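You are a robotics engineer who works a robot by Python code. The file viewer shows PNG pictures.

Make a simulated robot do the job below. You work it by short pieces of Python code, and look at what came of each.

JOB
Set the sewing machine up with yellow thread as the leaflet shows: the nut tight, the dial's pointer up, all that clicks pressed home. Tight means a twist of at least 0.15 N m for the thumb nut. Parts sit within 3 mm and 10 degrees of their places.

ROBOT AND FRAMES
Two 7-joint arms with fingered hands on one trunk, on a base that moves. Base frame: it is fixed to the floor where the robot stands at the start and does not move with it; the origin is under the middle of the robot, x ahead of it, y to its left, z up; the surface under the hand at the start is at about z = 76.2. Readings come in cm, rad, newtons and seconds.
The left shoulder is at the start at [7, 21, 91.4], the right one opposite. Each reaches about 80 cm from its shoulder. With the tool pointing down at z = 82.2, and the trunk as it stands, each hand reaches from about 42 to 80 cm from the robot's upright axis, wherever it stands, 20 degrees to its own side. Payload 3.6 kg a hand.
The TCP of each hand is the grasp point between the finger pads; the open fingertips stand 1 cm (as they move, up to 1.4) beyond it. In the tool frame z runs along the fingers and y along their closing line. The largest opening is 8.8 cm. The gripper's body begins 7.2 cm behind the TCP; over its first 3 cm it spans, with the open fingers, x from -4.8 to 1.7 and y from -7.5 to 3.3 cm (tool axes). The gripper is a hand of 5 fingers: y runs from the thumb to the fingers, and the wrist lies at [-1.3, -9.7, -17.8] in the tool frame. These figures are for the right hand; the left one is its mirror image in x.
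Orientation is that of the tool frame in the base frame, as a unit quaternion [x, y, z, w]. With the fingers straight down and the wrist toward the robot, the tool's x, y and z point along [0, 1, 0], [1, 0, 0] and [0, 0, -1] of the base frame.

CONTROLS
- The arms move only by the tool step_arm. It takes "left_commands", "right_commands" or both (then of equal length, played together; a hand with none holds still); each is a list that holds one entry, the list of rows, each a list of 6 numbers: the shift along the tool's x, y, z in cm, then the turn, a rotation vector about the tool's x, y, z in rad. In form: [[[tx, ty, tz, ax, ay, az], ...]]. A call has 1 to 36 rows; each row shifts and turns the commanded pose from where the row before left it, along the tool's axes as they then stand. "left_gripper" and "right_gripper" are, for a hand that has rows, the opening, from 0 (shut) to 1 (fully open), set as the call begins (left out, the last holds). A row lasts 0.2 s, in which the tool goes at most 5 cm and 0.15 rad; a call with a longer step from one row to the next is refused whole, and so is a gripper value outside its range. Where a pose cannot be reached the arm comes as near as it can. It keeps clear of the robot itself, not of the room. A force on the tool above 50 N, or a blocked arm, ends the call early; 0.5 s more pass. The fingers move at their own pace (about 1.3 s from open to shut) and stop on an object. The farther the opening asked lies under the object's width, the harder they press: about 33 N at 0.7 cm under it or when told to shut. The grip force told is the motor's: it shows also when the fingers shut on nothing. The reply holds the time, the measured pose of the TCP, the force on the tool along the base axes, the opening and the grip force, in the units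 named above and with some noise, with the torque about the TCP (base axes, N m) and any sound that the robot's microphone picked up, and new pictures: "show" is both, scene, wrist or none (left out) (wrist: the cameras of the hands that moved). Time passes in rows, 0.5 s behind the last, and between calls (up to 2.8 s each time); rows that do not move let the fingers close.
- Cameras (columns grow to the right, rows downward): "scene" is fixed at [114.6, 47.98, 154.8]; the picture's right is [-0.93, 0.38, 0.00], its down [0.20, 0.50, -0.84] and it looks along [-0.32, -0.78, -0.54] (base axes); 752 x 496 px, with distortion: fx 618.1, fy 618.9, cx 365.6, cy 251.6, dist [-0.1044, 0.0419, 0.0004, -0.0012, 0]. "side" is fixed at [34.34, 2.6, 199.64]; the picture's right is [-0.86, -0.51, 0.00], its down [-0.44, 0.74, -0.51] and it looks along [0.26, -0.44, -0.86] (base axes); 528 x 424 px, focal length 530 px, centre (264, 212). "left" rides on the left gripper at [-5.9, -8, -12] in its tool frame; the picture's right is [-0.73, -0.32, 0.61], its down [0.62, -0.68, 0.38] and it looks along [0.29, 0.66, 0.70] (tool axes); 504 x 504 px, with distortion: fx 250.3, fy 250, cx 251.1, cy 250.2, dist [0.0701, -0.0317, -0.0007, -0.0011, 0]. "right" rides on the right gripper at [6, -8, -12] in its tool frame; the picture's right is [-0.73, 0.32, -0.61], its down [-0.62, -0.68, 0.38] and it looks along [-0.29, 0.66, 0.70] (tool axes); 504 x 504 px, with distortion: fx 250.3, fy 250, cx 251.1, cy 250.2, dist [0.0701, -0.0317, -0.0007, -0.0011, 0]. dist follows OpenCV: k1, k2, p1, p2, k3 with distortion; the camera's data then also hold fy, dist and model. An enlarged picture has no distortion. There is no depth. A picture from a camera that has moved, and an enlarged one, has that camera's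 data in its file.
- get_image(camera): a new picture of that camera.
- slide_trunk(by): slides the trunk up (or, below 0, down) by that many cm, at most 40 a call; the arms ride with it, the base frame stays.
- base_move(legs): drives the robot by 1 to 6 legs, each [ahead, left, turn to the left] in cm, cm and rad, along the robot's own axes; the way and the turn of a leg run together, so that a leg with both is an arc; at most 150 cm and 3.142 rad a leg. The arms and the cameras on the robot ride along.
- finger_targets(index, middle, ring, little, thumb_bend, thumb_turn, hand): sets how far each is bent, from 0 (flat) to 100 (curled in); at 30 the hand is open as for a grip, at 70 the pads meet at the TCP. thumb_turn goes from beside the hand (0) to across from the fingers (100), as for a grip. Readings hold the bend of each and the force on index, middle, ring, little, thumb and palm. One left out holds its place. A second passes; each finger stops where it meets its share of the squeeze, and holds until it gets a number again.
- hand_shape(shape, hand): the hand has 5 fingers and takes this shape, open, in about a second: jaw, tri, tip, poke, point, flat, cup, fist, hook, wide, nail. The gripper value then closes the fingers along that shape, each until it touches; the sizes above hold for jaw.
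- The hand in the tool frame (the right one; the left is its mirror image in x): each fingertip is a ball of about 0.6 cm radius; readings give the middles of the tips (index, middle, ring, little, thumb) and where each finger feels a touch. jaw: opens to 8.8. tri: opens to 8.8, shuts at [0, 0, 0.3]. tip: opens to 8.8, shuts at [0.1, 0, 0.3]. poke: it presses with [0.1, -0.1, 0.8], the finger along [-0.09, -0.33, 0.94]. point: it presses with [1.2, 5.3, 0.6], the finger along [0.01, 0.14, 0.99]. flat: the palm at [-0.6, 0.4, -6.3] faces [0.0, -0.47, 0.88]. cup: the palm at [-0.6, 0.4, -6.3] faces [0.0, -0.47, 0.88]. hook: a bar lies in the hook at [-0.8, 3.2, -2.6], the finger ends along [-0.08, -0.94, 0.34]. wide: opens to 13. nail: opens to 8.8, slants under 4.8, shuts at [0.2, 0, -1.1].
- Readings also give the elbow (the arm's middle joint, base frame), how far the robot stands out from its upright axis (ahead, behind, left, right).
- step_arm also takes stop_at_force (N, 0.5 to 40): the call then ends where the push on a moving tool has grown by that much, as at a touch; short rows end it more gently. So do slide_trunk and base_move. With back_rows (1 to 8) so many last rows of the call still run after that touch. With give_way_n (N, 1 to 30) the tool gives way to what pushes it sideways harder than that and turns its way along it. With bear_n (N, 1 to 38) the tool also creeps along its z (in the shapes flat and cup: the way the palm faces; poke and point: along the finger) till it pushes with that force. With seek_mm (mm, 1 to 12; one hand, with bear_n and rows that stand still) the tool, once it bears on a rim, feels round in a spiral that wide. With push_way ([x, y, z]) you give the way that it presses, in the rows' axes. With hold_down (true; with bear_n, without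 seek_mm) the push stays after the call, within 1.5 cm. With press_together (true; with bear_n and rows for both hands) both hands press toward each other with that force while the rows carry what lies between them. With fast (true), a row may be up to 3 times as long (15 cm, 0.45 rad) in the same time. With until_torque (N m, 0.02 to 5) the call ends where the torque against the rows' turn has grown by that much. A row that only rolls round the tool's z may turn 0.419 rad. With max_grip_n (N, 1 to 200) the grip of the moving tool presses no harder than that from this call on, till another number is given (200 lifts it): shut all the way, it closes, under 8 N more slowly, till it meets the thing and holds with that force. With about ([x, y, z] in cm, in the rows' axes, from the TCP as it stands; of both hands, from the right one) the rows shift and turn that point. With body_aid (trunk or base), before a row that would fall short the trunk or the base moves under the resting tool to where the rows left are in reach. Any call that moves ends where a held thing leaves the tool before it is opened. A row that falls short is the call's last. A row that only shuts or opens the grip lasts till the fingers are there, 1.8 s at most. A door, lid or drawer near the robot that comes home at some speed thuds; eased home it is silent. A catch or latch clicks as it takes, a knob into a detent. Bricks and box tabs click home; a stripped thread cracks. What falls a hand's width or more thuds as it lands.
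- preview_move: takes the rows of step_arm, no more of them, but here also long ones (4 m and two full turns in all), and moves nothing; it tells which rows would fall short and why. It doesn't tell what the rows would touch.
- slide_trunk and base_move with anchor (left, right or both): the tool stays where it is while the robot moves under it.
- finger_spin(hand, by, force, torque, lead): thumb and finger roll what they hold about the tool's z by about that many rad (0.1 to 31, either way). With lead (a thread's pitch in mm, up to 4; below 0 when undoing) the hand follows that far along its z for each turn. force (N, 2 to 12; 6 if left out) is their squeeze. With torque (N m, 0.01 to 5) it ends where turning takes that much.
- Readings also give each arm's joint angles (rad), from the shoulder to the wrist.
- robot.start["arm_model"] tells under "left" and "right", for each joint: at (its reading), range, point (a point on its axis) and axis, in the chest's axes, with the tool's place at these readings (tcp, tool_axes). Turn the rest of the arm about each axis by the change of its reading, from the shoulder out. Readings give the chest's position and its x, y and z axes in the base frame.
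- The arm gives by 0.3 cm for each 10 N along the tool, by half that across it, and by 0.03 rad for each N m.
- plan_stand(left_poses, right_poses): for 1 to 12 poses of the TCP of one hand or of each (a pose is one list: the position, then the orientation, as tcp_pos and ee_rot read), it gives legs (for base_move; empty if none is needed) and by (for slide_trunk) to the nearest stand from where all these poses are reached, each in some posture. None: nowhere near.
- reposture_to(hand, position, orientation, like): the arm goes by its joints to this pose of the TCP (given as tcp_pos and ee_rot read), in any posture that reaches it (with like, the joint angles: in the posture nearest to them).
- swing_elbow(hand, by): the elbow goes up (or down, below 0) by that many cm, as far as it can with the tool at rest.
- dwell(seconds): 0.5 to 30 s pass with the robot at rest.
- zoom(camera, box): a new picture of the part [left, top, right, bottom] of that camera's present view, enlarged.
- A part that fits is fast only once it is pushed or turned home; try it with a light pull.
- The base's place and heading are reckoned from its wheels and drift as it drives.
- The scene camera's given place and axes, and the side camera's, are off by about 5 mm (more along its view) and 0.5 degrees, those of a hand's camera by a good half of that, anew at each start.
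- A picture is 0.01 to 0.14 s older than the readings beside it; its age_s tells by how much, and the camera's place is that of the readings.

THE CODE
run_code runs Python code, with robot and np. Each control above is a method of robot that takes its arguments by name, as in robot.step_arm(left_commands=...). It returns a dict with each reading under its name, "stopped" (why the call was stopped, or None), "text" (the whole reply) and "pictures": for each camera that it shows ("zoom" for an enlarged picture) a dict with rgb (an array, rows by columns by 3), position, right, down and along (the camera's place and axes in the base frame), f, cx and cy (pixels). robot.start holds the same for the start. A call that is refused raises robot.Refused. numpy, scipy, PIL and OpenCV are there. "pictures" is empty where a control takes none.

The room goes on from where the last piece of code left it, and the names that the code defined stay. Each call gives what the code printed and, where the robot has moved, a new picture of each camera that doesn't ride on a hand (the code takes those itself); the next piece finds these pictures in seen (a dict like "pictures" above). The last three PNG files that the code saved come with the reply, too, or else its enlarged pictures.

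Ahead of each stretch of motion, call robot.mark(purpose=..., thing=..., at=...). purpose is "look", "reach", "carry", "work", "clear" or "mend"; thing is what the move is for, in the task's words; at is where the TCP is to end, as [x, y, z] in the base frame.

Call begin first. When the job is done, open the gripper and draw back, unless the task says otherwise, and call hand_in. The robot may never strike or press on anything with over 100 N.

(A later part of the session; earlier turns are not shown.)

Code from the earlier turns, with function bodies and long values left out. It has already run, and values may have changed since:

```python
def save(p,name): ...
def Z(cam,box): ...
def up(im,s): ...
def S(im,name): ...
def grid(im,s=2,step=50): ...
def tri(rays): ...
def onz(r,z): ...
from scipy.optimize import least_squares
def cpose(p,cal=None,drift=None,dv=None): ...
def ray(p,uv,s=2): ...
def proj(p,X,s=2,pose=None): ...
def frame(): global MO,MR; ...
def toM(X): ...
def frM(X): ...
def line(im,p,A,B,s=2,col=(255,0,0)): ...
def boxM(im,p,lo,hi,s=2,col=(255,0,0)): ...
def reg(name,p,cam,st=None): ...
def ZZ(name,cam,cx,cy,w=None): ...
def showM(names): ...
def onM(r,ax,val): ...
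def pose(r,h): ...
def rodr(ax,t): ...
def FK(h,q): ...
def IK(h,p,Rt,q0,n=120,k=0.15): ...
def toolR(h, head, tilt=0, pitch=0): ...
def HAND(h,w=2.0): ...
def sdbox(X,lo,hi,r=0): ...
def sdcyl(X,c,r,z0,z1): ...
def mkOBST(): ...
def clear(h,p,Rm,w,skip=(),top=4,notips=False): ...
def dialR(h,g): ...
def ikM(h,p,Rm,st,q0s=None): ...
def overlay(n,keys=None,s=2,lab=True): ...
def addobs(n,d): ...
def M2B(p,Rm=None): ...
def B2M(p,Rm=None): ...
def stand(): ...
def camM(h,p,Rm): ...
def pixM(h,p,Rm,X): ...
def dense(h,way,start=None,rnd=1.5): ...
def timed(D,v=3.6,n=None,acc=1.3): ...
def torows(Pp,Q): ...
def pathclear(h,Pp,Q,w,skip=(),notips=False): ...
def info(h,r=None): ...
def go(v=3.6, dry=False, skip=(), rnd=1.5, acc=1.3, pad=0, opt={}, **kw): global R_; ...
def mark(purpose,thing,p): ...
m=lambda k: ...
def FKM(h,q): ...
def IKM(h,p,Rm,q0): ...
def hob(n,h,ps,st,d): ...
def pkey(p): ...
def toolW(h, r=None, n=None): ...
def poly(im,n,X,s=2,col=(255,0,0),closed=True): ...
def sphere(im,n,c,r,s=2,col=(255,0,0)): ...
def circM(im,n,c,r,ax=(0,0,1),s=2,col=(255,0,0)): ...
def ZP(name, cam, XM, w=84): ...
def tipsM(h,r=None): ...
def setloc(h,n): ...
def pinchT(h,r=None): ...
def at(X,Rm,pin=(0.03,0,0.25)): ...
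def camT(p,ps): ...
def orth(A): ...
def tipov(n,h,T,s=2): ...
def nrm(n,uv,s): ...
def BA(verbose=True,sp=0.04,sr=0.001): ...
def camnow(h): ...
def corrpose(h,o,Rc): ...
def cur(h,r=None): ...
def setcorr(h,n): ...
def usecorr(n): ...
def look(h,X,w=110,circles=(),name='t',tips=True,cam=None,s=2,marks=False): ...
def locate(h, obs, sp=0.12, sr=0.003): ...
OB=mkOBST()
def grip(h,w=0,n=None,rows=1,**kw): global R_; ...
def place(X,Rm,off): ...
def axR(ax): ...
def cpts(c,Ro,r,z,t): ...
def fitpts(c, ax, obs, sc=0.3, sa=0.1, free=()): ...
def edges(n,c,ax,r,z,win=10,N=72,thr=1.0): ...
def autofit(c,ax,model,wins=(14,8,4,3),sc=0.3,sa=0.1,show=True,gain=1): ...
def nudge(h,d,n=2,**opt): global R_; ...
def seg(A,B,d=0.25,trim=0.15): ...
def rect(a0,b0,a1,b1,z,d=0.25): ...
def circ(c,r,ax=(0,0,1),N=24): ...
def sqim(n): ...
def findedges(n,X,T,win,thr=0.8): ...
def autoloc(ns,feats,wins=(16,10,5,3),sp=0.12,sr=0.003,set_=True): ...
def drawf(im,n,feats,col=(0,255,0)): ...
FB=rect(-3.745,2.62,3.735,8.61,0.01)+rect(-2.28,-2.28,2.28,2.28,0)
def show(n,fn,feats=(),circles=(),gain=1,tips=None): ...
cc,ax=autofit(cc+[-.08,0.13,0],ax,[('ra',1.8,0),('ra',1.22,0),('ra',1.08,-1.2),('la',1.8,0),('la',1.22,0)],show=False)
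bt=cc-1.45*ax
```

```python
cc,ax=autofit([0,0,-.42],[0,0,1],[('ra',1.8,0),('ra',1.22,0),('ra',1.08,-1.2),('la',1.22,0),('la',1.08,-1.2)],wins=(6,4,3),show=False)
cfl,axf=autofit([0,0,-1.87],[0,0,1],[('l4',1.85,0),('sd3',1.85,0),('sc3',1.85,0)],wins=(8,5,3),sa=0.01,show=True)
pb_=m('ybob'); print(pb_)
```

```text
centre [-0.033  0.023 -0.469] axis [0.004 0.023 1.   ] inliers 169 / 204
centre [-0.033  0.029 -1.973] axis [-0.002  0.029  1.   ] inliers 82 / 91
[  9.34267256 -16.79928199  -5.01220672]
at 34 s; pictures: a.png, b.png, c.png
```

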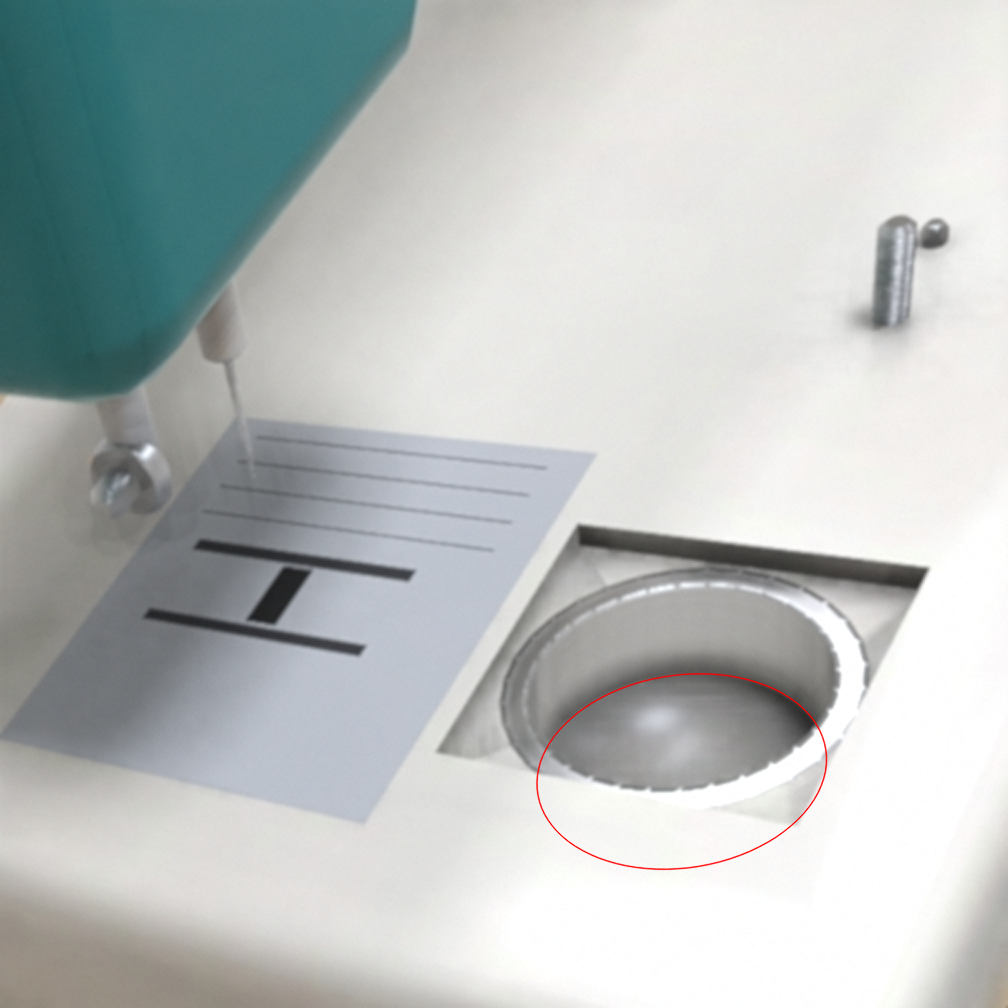

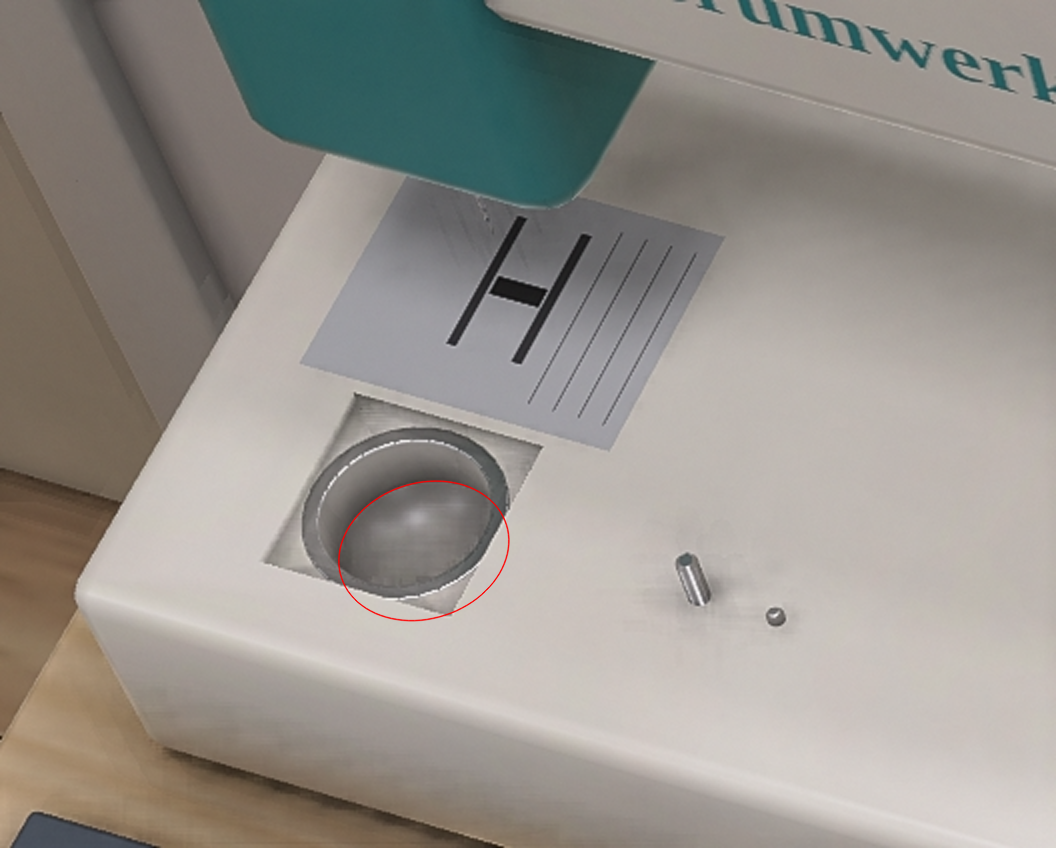

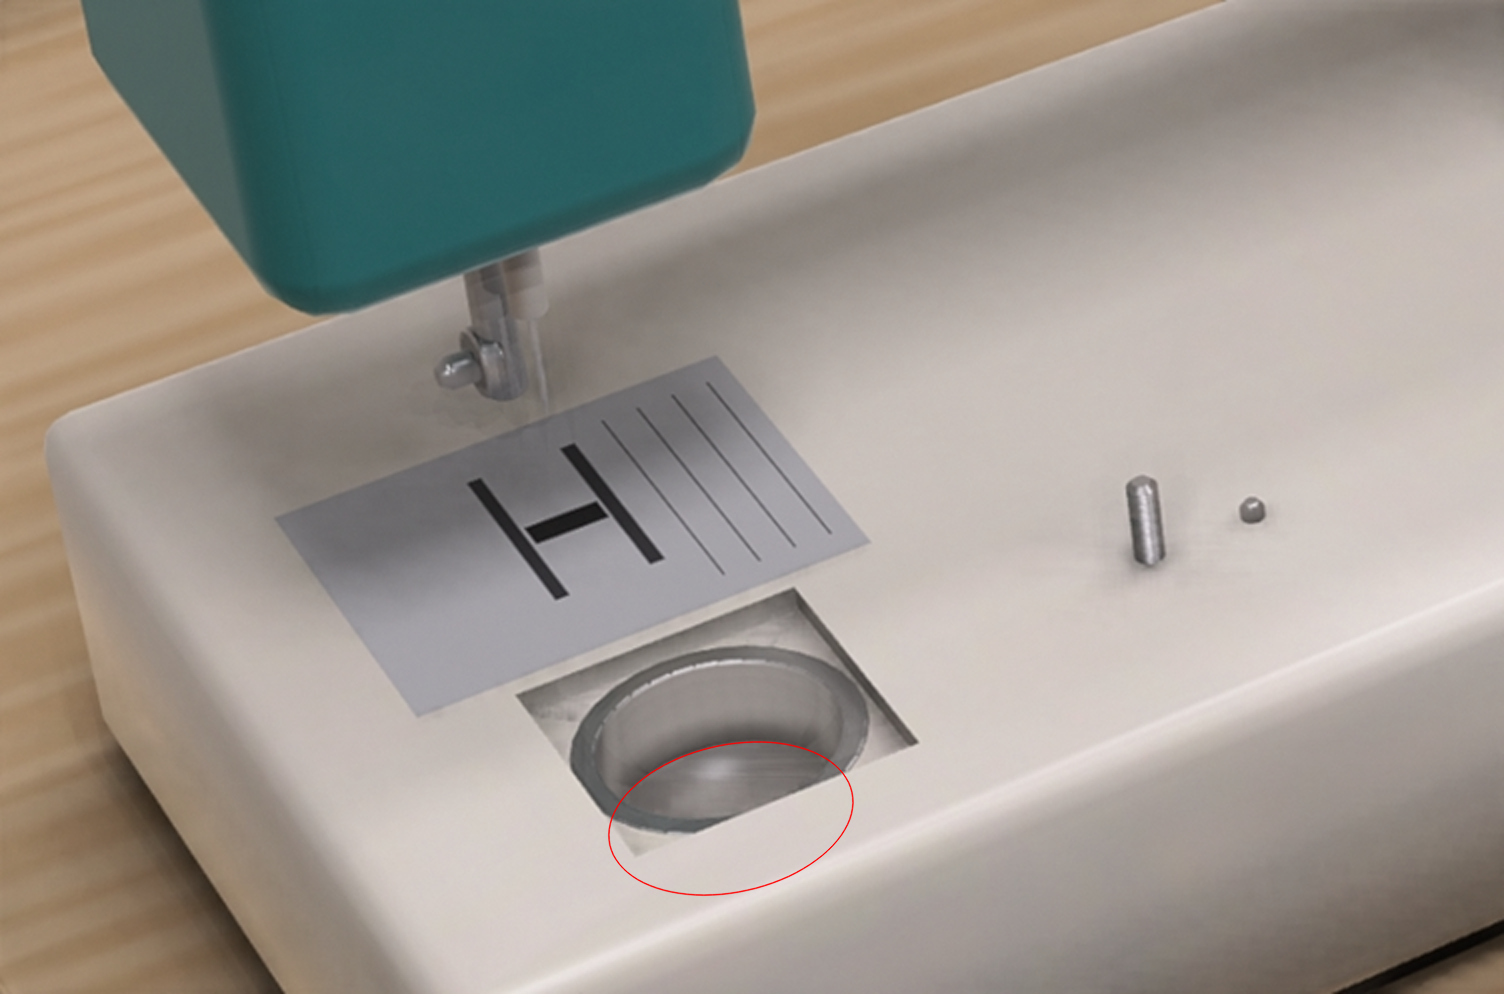

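```python
def fitcirc(ns,c,r,ax=(0,0,1),wins=(10,6,4,3),fixr=False,sc=0.2):
    c=np.array(c,float); c0=c.copy(); r0=r
    for w in wins:
        F=circ(np.zeros(3),1,ax,48); U=np.array([f[0] for f in F]); T=np.array([f[1] for f in F])
        E={n:findedges(n,c+r*U,T,w) for n in ns}
        def f(x):
            res=[(x[:3]-c0)/sc,[(x[3]-r0)/(0.001 if fixr else 0.2)]]
            for n,(ok,Q,Nn) in E.items():
                if ok.sum(): res.append(((proj(n,frM(x[:3]+x[3]*U[ok])).reshape(-1,2)-Q[ok])*Nn[ok]).sum(1)/1.5)
            return np.concatenate(res)
        s=least_squares(f,np.r_[c,r],loss='cauchy',f_scale=max(0.7,w/6),x_scale=0.1); c=s.x[:3]; r=s.x[3]
    return c,r,f'{int((abs(s.fun[4:])<1).sum())}/{len(s.fun)-4}'
CI={}
for k,r_,ns in [('ybob',1.02,['sc1','sd1','r1','l1','l2']),('wbob',1.02,['sc1','sd1','r1','l1','l2','l5']),('pbob',1.02,['sc2','sd2','r1','r7']),('felt',1.65,['sc2','sd1','r1','l1']),('yspool',1.52,['sc1','sd1','r1','l1']),('pspool',1.52,['sc2','sd2','r1','r5','r8']),('cap',.78,['sc1','sd1','r1','l2'])]:
    c,r,q=fitcirc(ns,m(k),r_); c2,r2,q2=fitcirc(ns,c,0.33,wins=(6,4,3)); CI[k]=(c,r,r2); print(k,c.round(3),round(r,3),q,'hole',c2.round(3),round(r2,3),q2)
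c,r,q=fitcirc(['sc1','sd1','r1','l2','l5'],[2.87,-11.55,-4.36],2.0); print('dial top',c.round(3),r,q)
c,r,q=fitcirc(['sc1','sd1','r1'],[2.87,-11.55,-6.2],2.2); print('dial bottom',c.round(3),r,q)
```

```text
ybob [  9.334 -16.811  -5.004] 1.036 216/229 hole [  9.333 -16.805  -5.003] 0.292 231/240
wbob [ 8.747 -9.674 -5.018] 1.041 246/263 hole [ 8.745 -9.671 -5.012] 0.293 252/288
pbob [ 18.747 -16.597  -5.017] 1.017 165/183 hole [ 18.741 -16.611  -4.99 ] 0.309 181/192
felt [ 13.032 -16.626  -5.066] 1.61 191/191 hole [ 13.032 -16.661  -5.078] 0.333 112/140
yspool [  4.107 -17.902  -1.962] 1.513 185/189 hole [  4.107 -17.902  -1.958] 0.336 165/192
pspool [24.441 -9.964 -1.986] 1.498 201/231 hole [24.446 -9.968 -1.973] 0.346 220/239
cap [ -5.119 -14.549  -4.9  ] 0.779 131/154 hole [ -5.138 -14.536  -4.86 ] 0.313 188/189
dial top [  2.895 -11.496  -4.347] 2.0742696889851766 110/129
dial bottom [  2.916 -11.399  -6.174] 2.188633271164926 86/88
at 34 s; pictures: none, as the robot has not moved
```

```python
def fc(*ks): return sum([circ(CI[k][0],CI[k][1],N=36)+circ(CI[k][0],CI[k][2],N=12) for k in ks],[])
del OB['case']
pb_=CI['ybob'][0]; Rb_=toolR('right',65,15,1.5)
p,Rm=cur('right')
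way=[(p+[0.3,-0.8,2.2],Rm),([5,-9,3.2],Rb_),at(pb_+[-0.5,0.5,5],Rb_),at(pb_+[0,0,1.2],Rb_)]
go(right=way,rw=3.1,rnd=2.5,dry=True)
mark('reach','yellow bobbin',pb_)
go(right=way,rw=3.1,rnd=2.5,v=3,acc=0.9)
look('right',pb_,220,name='ra'); autoloc('ra',fc('ybob','felt','yspool','wbob'),wins=(24,14,8,4,3))
print(tipsM('right')); _=show('ra','a.png',fc('ybob','felt','yspool','wbob'),tips='right')
```

```text
right 10 rows [(0.33, 'bed', 'tdist', 0), (1.18, 'ybob', 'tdist', 48), (1.33, 'head', 'iprox', 0)]
every row is in reach
right fingertips at the last pose, as now bent (base frame): [[93.1, -29.2, 79.2], [92.1, -25.7, 83.1], [90.6, -25.2, 83.6], [89.5, -24.7, 84.0], [94.3, -23.7, 79.2]]
right M [  9.64 -16.91  -3.57] F [-0.4  0.8 -0.3] w 3.27 grip 0.0 ff [0.0, 0.0, 0.1, 0.0, 0.0, 0.1] q [ 1.39 -0.22 -2.38  1.75  0.66 -1.42  2.92]
   tips [0.08, 2.11, 0.34] [-0.01, -2.15, 0.3] stopped None {"right joints allow a turn about the tool's z of": [0.175, -6.283]}
right located: inliers 131 / 145 of 192; corr right tcp shift [-0.187 -0.122  0.141] total [-0.24 -0.17 -0.02] [0.04 0.24 0.14]
(array([ 10.21136634, -15.04427846,  -3.68157491]), array([  8.46955868, -18.93196079,  -3.77817802]))
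at 37 s; pictures: scene, side, a.png
```

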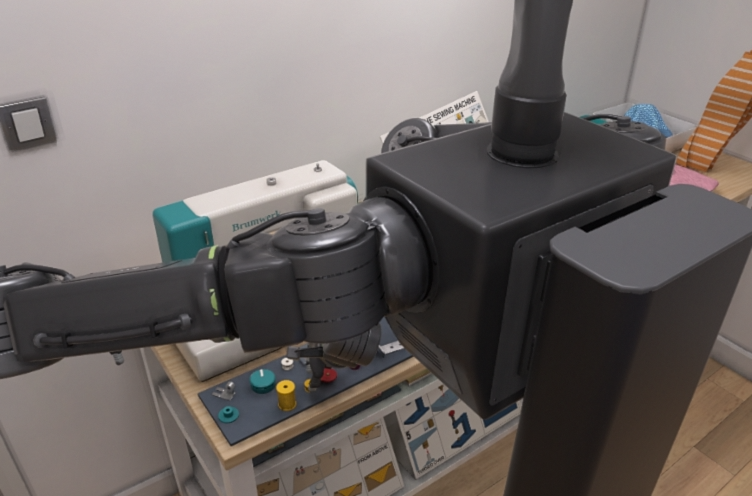

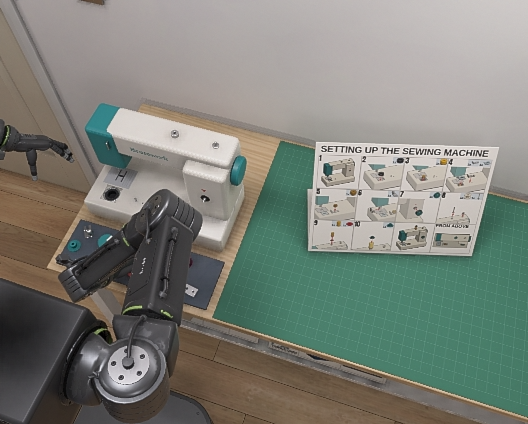

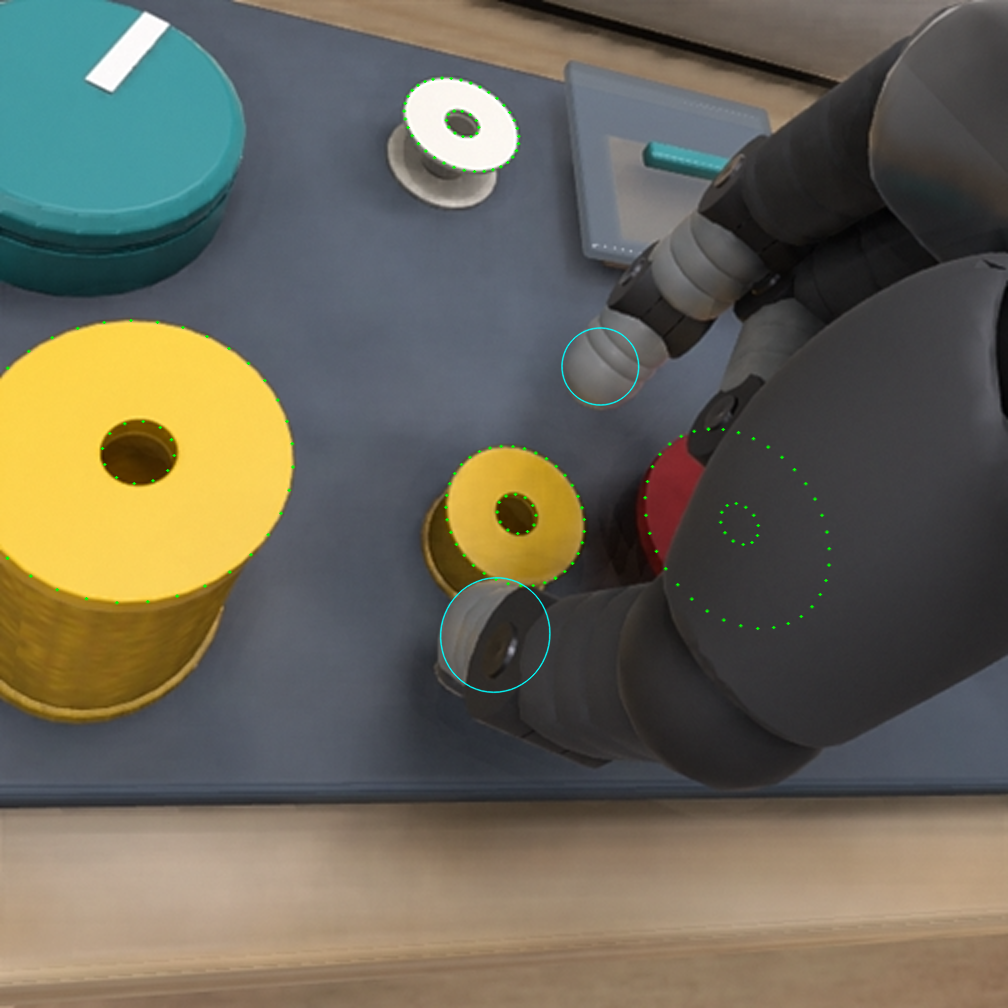

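```python
Rb_=toolR('right',68,16,1)
go(right=[at(pb_+[0,0,-0.3],Rb_,(0.05,0,0.3))],v=0.7)
look('right',pb_,220,name='ra'); autoloc('ra',fc('ybob','felt','yspool','wbob'))
t=tipsM('right'); mid=(t[0]+t[1])/2; print(t,mid-pb_)
if np.abs(mid-pb_-[0,0,-.3]).max()<0.16:
    grip('right',0,9)
    look('right',pb_,220,name='ra'); autoloc('ra',fc('felt','yspool','wbob'))
    cb,ax=autofit(pb_,[0,0,1],[('ra',1.036,0),('ra',.292,0),('ra',1.036,-1.2)],show=True,sc=0.1)
```

```text
right M [  9.32 -16.9   -5.06] F [ 0.3  0.2 -0.9] w 3.27 grip 0.0 ff [0.0, 0.0, 0.0, 0.1, 0.4, 0.0] q [ 1.33 -0.16 -2.36  1.73  0.55 -1.39  2.86]
   tips [0.08, 2.11, 0.34] [-0.01, -2.15, 0.3] stopped None {"right joints allow a turn about the tool's z of": [0.349, -1.92]}
right located: inliers 127 / 135 of 192; corr right tcp shift [ 0.112  0.049 -0.034] total [-0.14 -0.12 -0.05] [0.08 0.14 0.17]
(array([ 10.07727672, -14.82914216,  -5.37320677]), array([  8.54331516, -18.80448412,  -5.40350876])) [-0.02417471 -0.0058731  -0.38396921]
right M [  9.44 -16.82  -5.09] F [ 0.5 -0.2  0.9] w 2.0 grip 9.5 ff [7.2, 0.0, 0.1, 0.0, 7.3, 0.0] q [ 1.33 -0.16 -2.36  1.72  0.55 -1.38  2.86]
   tips [0.07, 1.17, 0.21] [0.02, -1.52, 0.25] stopped None {'left_mean force': [0.1, 0.04, 0.07], 'right_mean force': [0.17, -0.05, 0.33], 'right_touch': [[0.03, 0.88, 0.28], None, None, None, [-0.02, -1.1, 0.2]], "right joints allow a turn about the tool's z of": [0.349, -1.92]}
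right located: inliers 83 / 87 of 144; corr right tcp shift [ 0.009 -0.015  0.043] total [-0.13 -0.14 -0.01] [-0.12 -0.11  0.3 ]
centre [  9.437 -16.704  -5.17 ] axis [-0.068  0.005  0.998] inliers 117 / 138
at 40 s; pictures: scene, side, a.png
```

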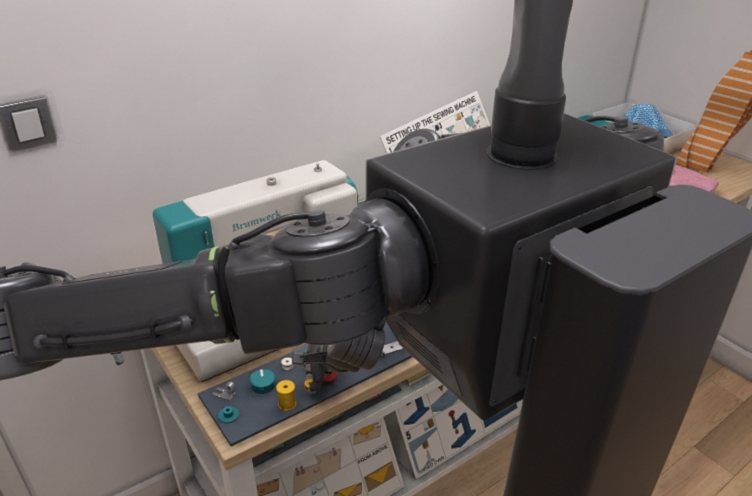

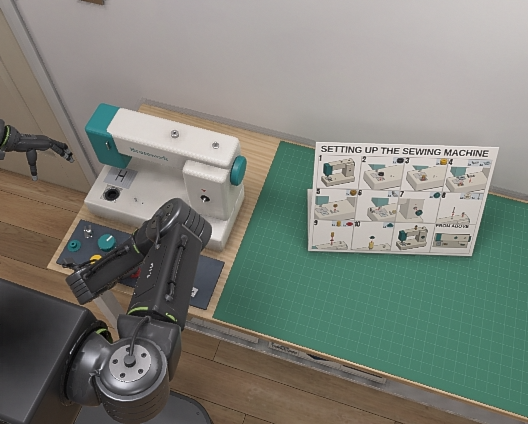

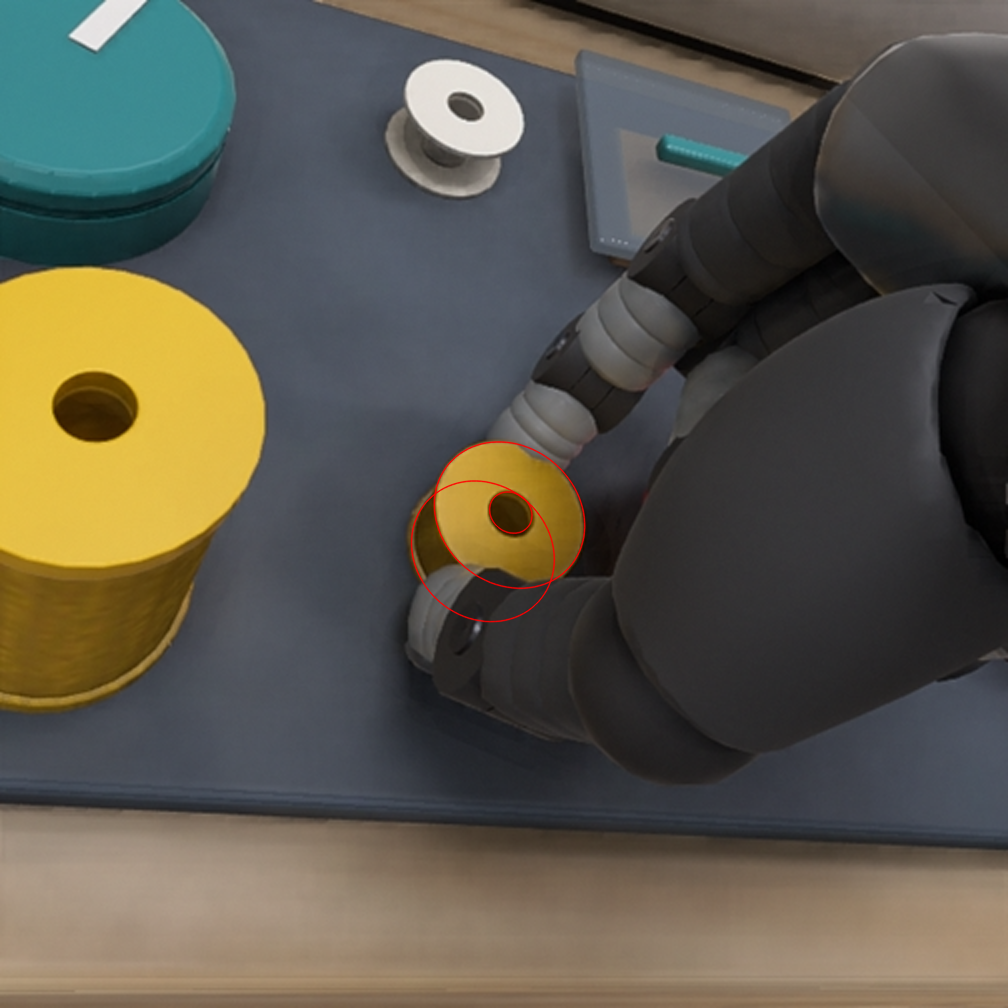

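```python
p,Rm=cur('right'); offb=Rm.T@(pb_-p); offb[1]=-0.11; print(offb); del OB['ybob']
R2=rodr([0,0,1],np.radians(-4))@Rm
way=[(p+[0,0,4],Rm),([7,-10,3.2],Rm),place([0.5,-1,3.0],R2,offb),place([0,0,1.3],R2,offb)]
go(right=way,rnd=2.5,dry=True)
mark('carry','yellow bobbin',[0,0,0.8])
go(right=way,rnd=2.5,v=3,acc=0.8)
def both(X,F=None,wr=200,wl=130):
    F=FB if F is None else F
    look('right',X,wr,name='ra'); look('right',X,wl,name='la',cam='left'); autoloc('ra',F,wins=(24,14,8,4,3)); autoloc('la',F)
both([0,0,1]); p,Rm=cur('right'); c=p+Rm@offb; print(c)
MB=[('ra',1.03,0),('ra',.292,0),('ra',1.03,-1.2),('la',1.03,0),('la',.292,0),('la',1.03,-1.2)]
cb,ax=autofit(c,[0,0,1],MB); print('bottom',cb-1.2*ax)
```

```text
[ 0.12313245 -0.11       -0.01200731]
right 10 rows [(0.34, 'table', 'tdist', 0), (0.74, 'bed', 'tdist', 50), (1.05, 'felt', 'idist', 0)]
every row is in reach
right fingertips at the last pose, as now bent (base frame): [[106.4, -42.1, 84.2], [104.7, -40.1, 88.4], [103.3, -39.5, 88.6], [102.4, -39.2, 88.9], [106.9, -39.5, 84.1]]
right M [0.06 0.05 1.37] F [ 0.3 -0.6  0.6] w 1.93 grip 8.8 ff [7.3, 0.1, 0.0, 0.0, 7.4, 0.0] q [ 1.1  -0.27 -1.7   0.95  0.45 -1.26  2.05]
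   tips [0.07, 1.17, 0.21] [0.09, -1.45, 0.22] stopped None {'right_touch': [[0.17, 0.91, 0.28], None, None, None, [0.03, -1.06, 0.18]], "right joints allow a turn about the tool's z of": [0.175, -2.269]}
right located: inliers 130 / 142 of 176; corr right tcp shift [ 0.074  0.086 -0.094] total [-0.16 -0.08 -0.15] [0.15 0.12 0.03]
left located: inliers 105 / 111 of 176; corr left tcp shift [-0.006  0.001  0.002] total [0.09 0.11 0.  ] [-0.04  0.09  0.08]
[-0.01883818  0.0874669   1.32124539]
centre [-0.058  0.123  1.486] axis [ 0.018 -0.017  1.   ] inliers 200 / 303
bottom [-0.07934549  0.1426434   0.2865123 ]
at 43 s; pictures: scene, side, a.png, b.png
```

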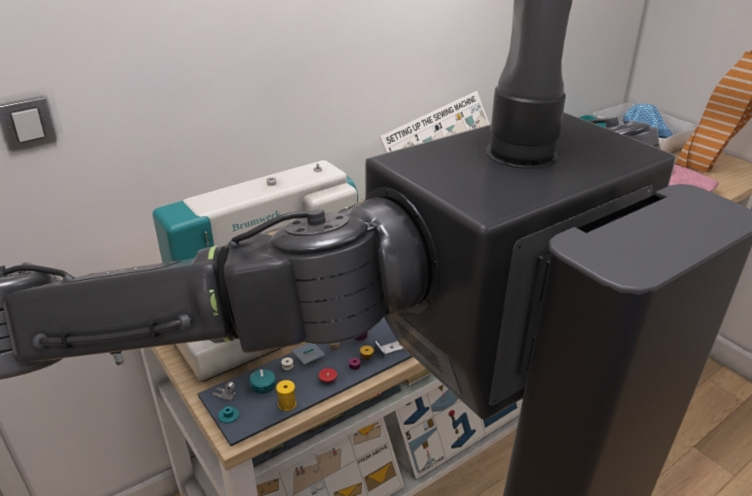

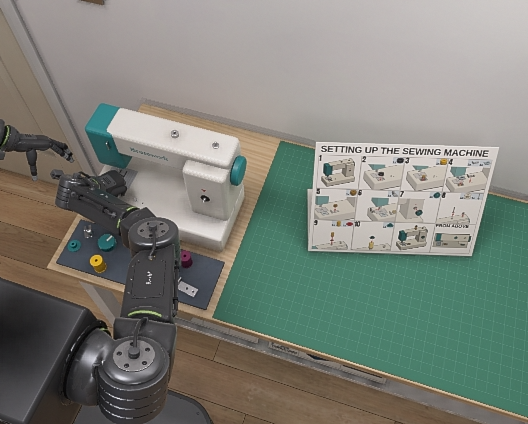

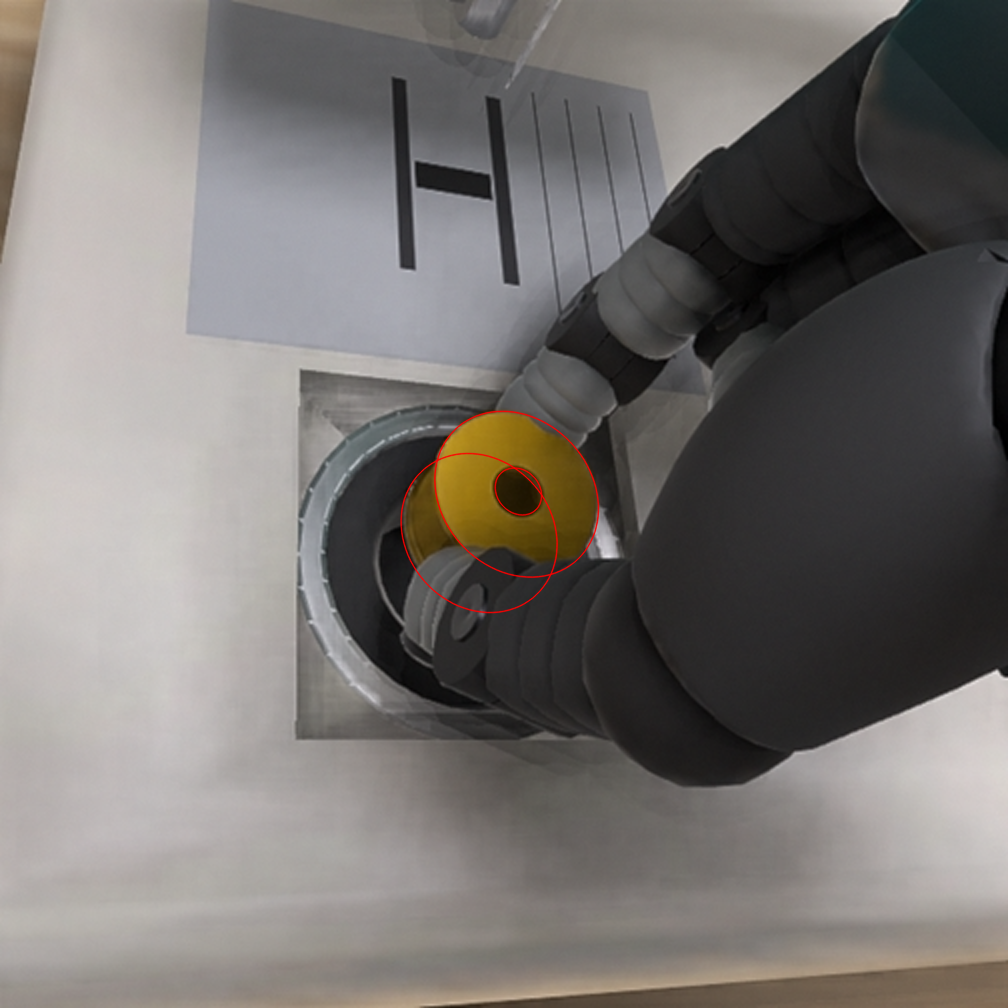

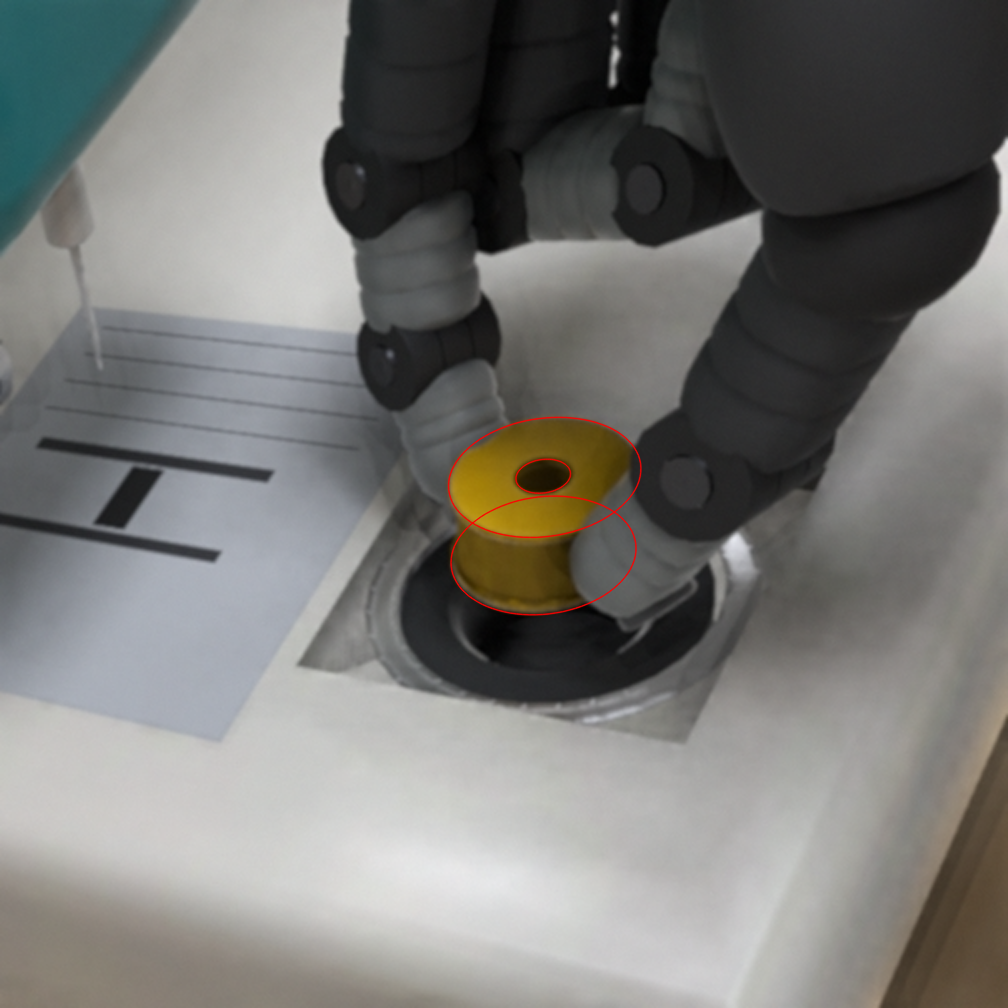

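```python
tg=np.array([-0.03,0.02]); bt=cb-1.2*ax
mark('work','yellow bobbin',[0,0,0.8])
d=np.r_[tg-bt[:2],-0.6]; nudge('right',d,n=3)
both([0,0,0.5]); cb,ax=autofit(cb+d,ax,MB,show=False); bt=cb-1.2*ax; print('bottom',bt)
if np.hypot(*(bt[:2]-tg))<0.11:
    grip('right',2.9); both([0,0,0.5])
    cb,ax=autofit([-.03,.02,-.47],[0,0,1],[('ra',1.03,0),('ra',.292,0),('la',1.03,0),('la',.292,0)])
```

```text
right M [0.15 0.01 0.82] F [-0.1  0.4 -0.2] w 1.82 grip 9.3 ff [7.0, 0.1, 0.1, 0.1, 6.9, 0.0] q [ 1.05 -0.26 -1.65  0.95  0.38 -1.27  2.02]
   tips [0.11, 1.27, 0.33] [0.15, -1.41, 0.15] stopped None {'right_touch': [[0.03, 0.91, 0.29], None, None, None, [0.11, -0.96, 0.19]], "right joints allow a turn about the tool's z of": [0.175, -2.269]}
right located: inliers 121 / 127 of 176; corr right tcp shift [ 0.062 -0.056 -0.112] total [-0.09 -0.14 -0.27] [0.12 0.04 0.09]
left located: inliers 108 / 117 of 176; corr left tcp shift [ 0.005 -0.007  0.01 ] total [0.09 0.1  0.01] [0.02 0.12 0.09]
centre [ 0.04  -0.012  0.901] axis [ 0.009 -0.01   1.   ] inliers 213 / 286
bottom [ 2.95915930e-02 -1.54925066e-05 -2.99275587e-01]
right M [ 0.26 -0.01  0.72] F [-1.   0.9  1.1] w 2.88 grip 0.1 ff [0.0, 0.0, 0.1, 0.0, 1.0, 0.0] q [ 1.05 -0.26 -1.65  0.95  0.38 -1.27  2.02]
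   tips [0.04, 2.01, 0.25] [0.07, -2.01, 0.19] stopped None {'left_mean force': [-0.14, -0.34, -0.13], 'right_mean force': [0.1, -0.17, 0.24], 'right_touch': [None, None, None, None, [-0.36, -2.37, 0.52]], "right joints allow a turn about the tool's z of": [0.175, -2.269]}
right located: inliers 128 / 137 of 176; corr right tcp shift [-0.    -0.006 -0.011] total [-0.09 -0.14 -0.28] [0.13 0.06 0.09]
left located: inliers 101 / 110 of 176; corr left tcp shift [ 0.01   0.014 -0.035] total [ 0.1   0.12 -0.02] [0.01 0.07 0.08]
centre [ 0.062 -0.025 -0.617] axis [-0.01  -0.002  1.   ] inliers 206 / 247
at 46 s; pictures: scene, side, a.png, b.png
```

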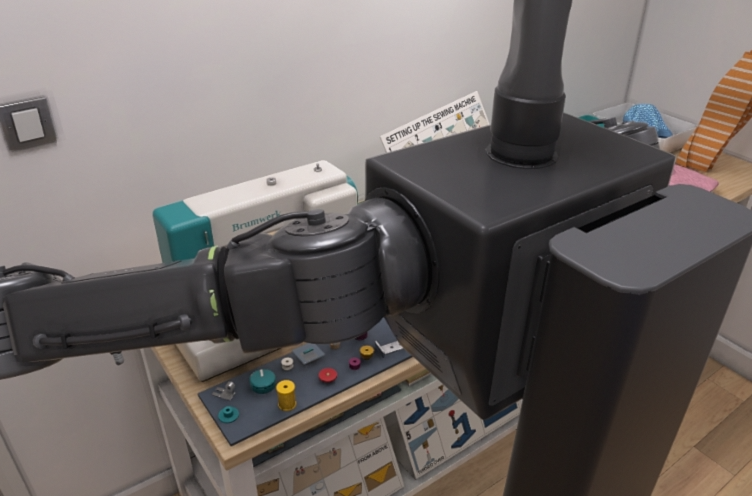

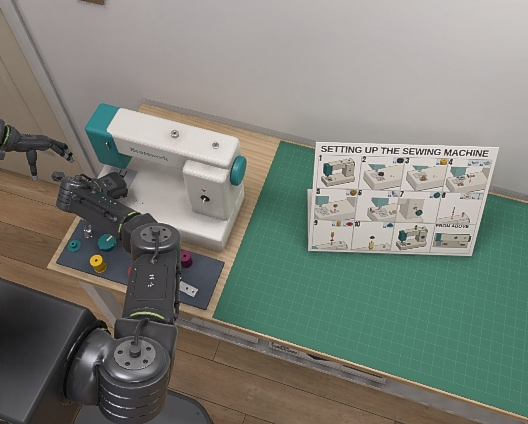

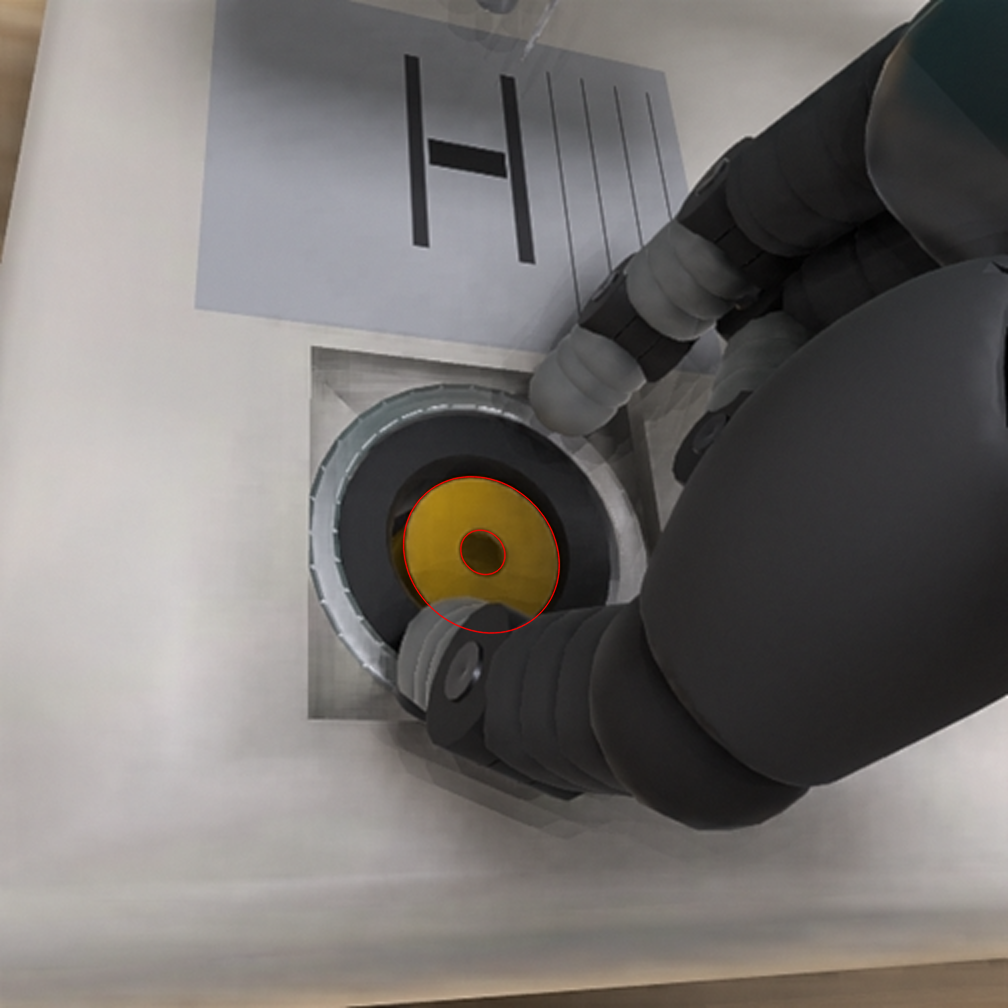

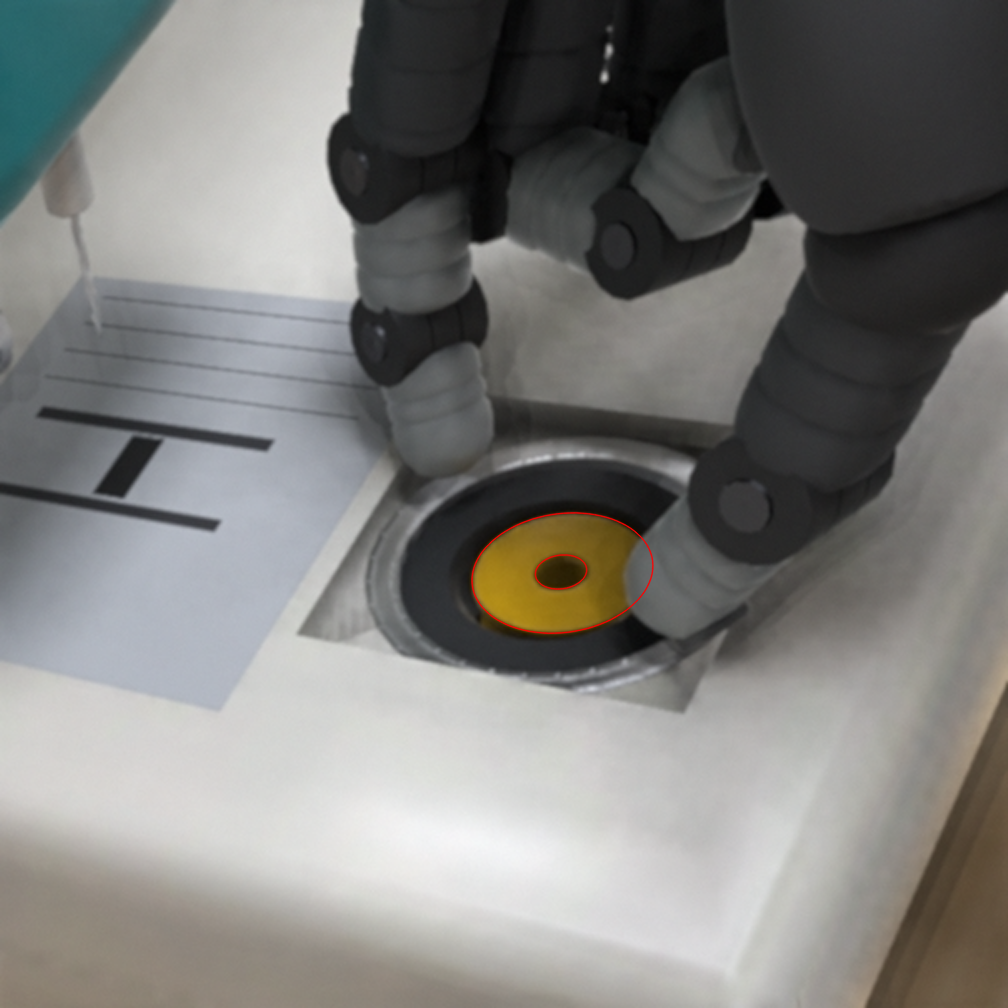

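```python
mark('work','yellow bobbin',[0,0,0.3])
p,Rm=cur('right')
rows=[[0.]*6]*2+[(Rm.T@np.array([0,0.03,-0.15])).tolist()+[0,0,0]]*8
R_=robot.step_arm(right_commands=[rows],right_gripper=0,max_grip_n=15,stop_at_force=14); info('right')
both([0,0,0.5]); _=show('la','a.png',(),[(cb,1.03),(cc,1.8)],1.4); print(cur('right')[0])
```

```text
right M [0.15 0.12 0.23] F [-1.  0.  3.] w 0.01 grip 15.4 ff [0.0, 0.1, 0.1, 0.0, 0.0, 0.0] q [ 1.04 -0.28 -1.64  0.92  0.38 -1.26  2.01]
   tips [0.25, 0.15, 0.23] [-0.27, -0.31, 0.11] stopped stopped in row 10 (right hand): the force on the tool changed by as much as was asked; the commanded pose now lies on the row's line, as far along as the tool got {"right joints allow a turn about the tool's z of": [0.175, -2.269], 'stopped in row 10 (right hand)': "the force on the tool changed by as much as was asked; the commanded pose now lies on the row's line, as far along as the tool got"}
right located: inliers 122 / 132 of 176; corr right tcp shift [0.033 0.094 0.12 ] total [-0.06 -0.05 -0.16] [0.1  0.08 0.  ]
left located: inliers 118 / 121 of 176; corr left tcp shift [-0.021 -0.116 -0.036] total [ 0.08  0.   -0.06] [0.01 0.13 0.04]
[0.18602959 0.2145292  0.35025186]
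at 50 s; pictures: scene, side, a.png
```

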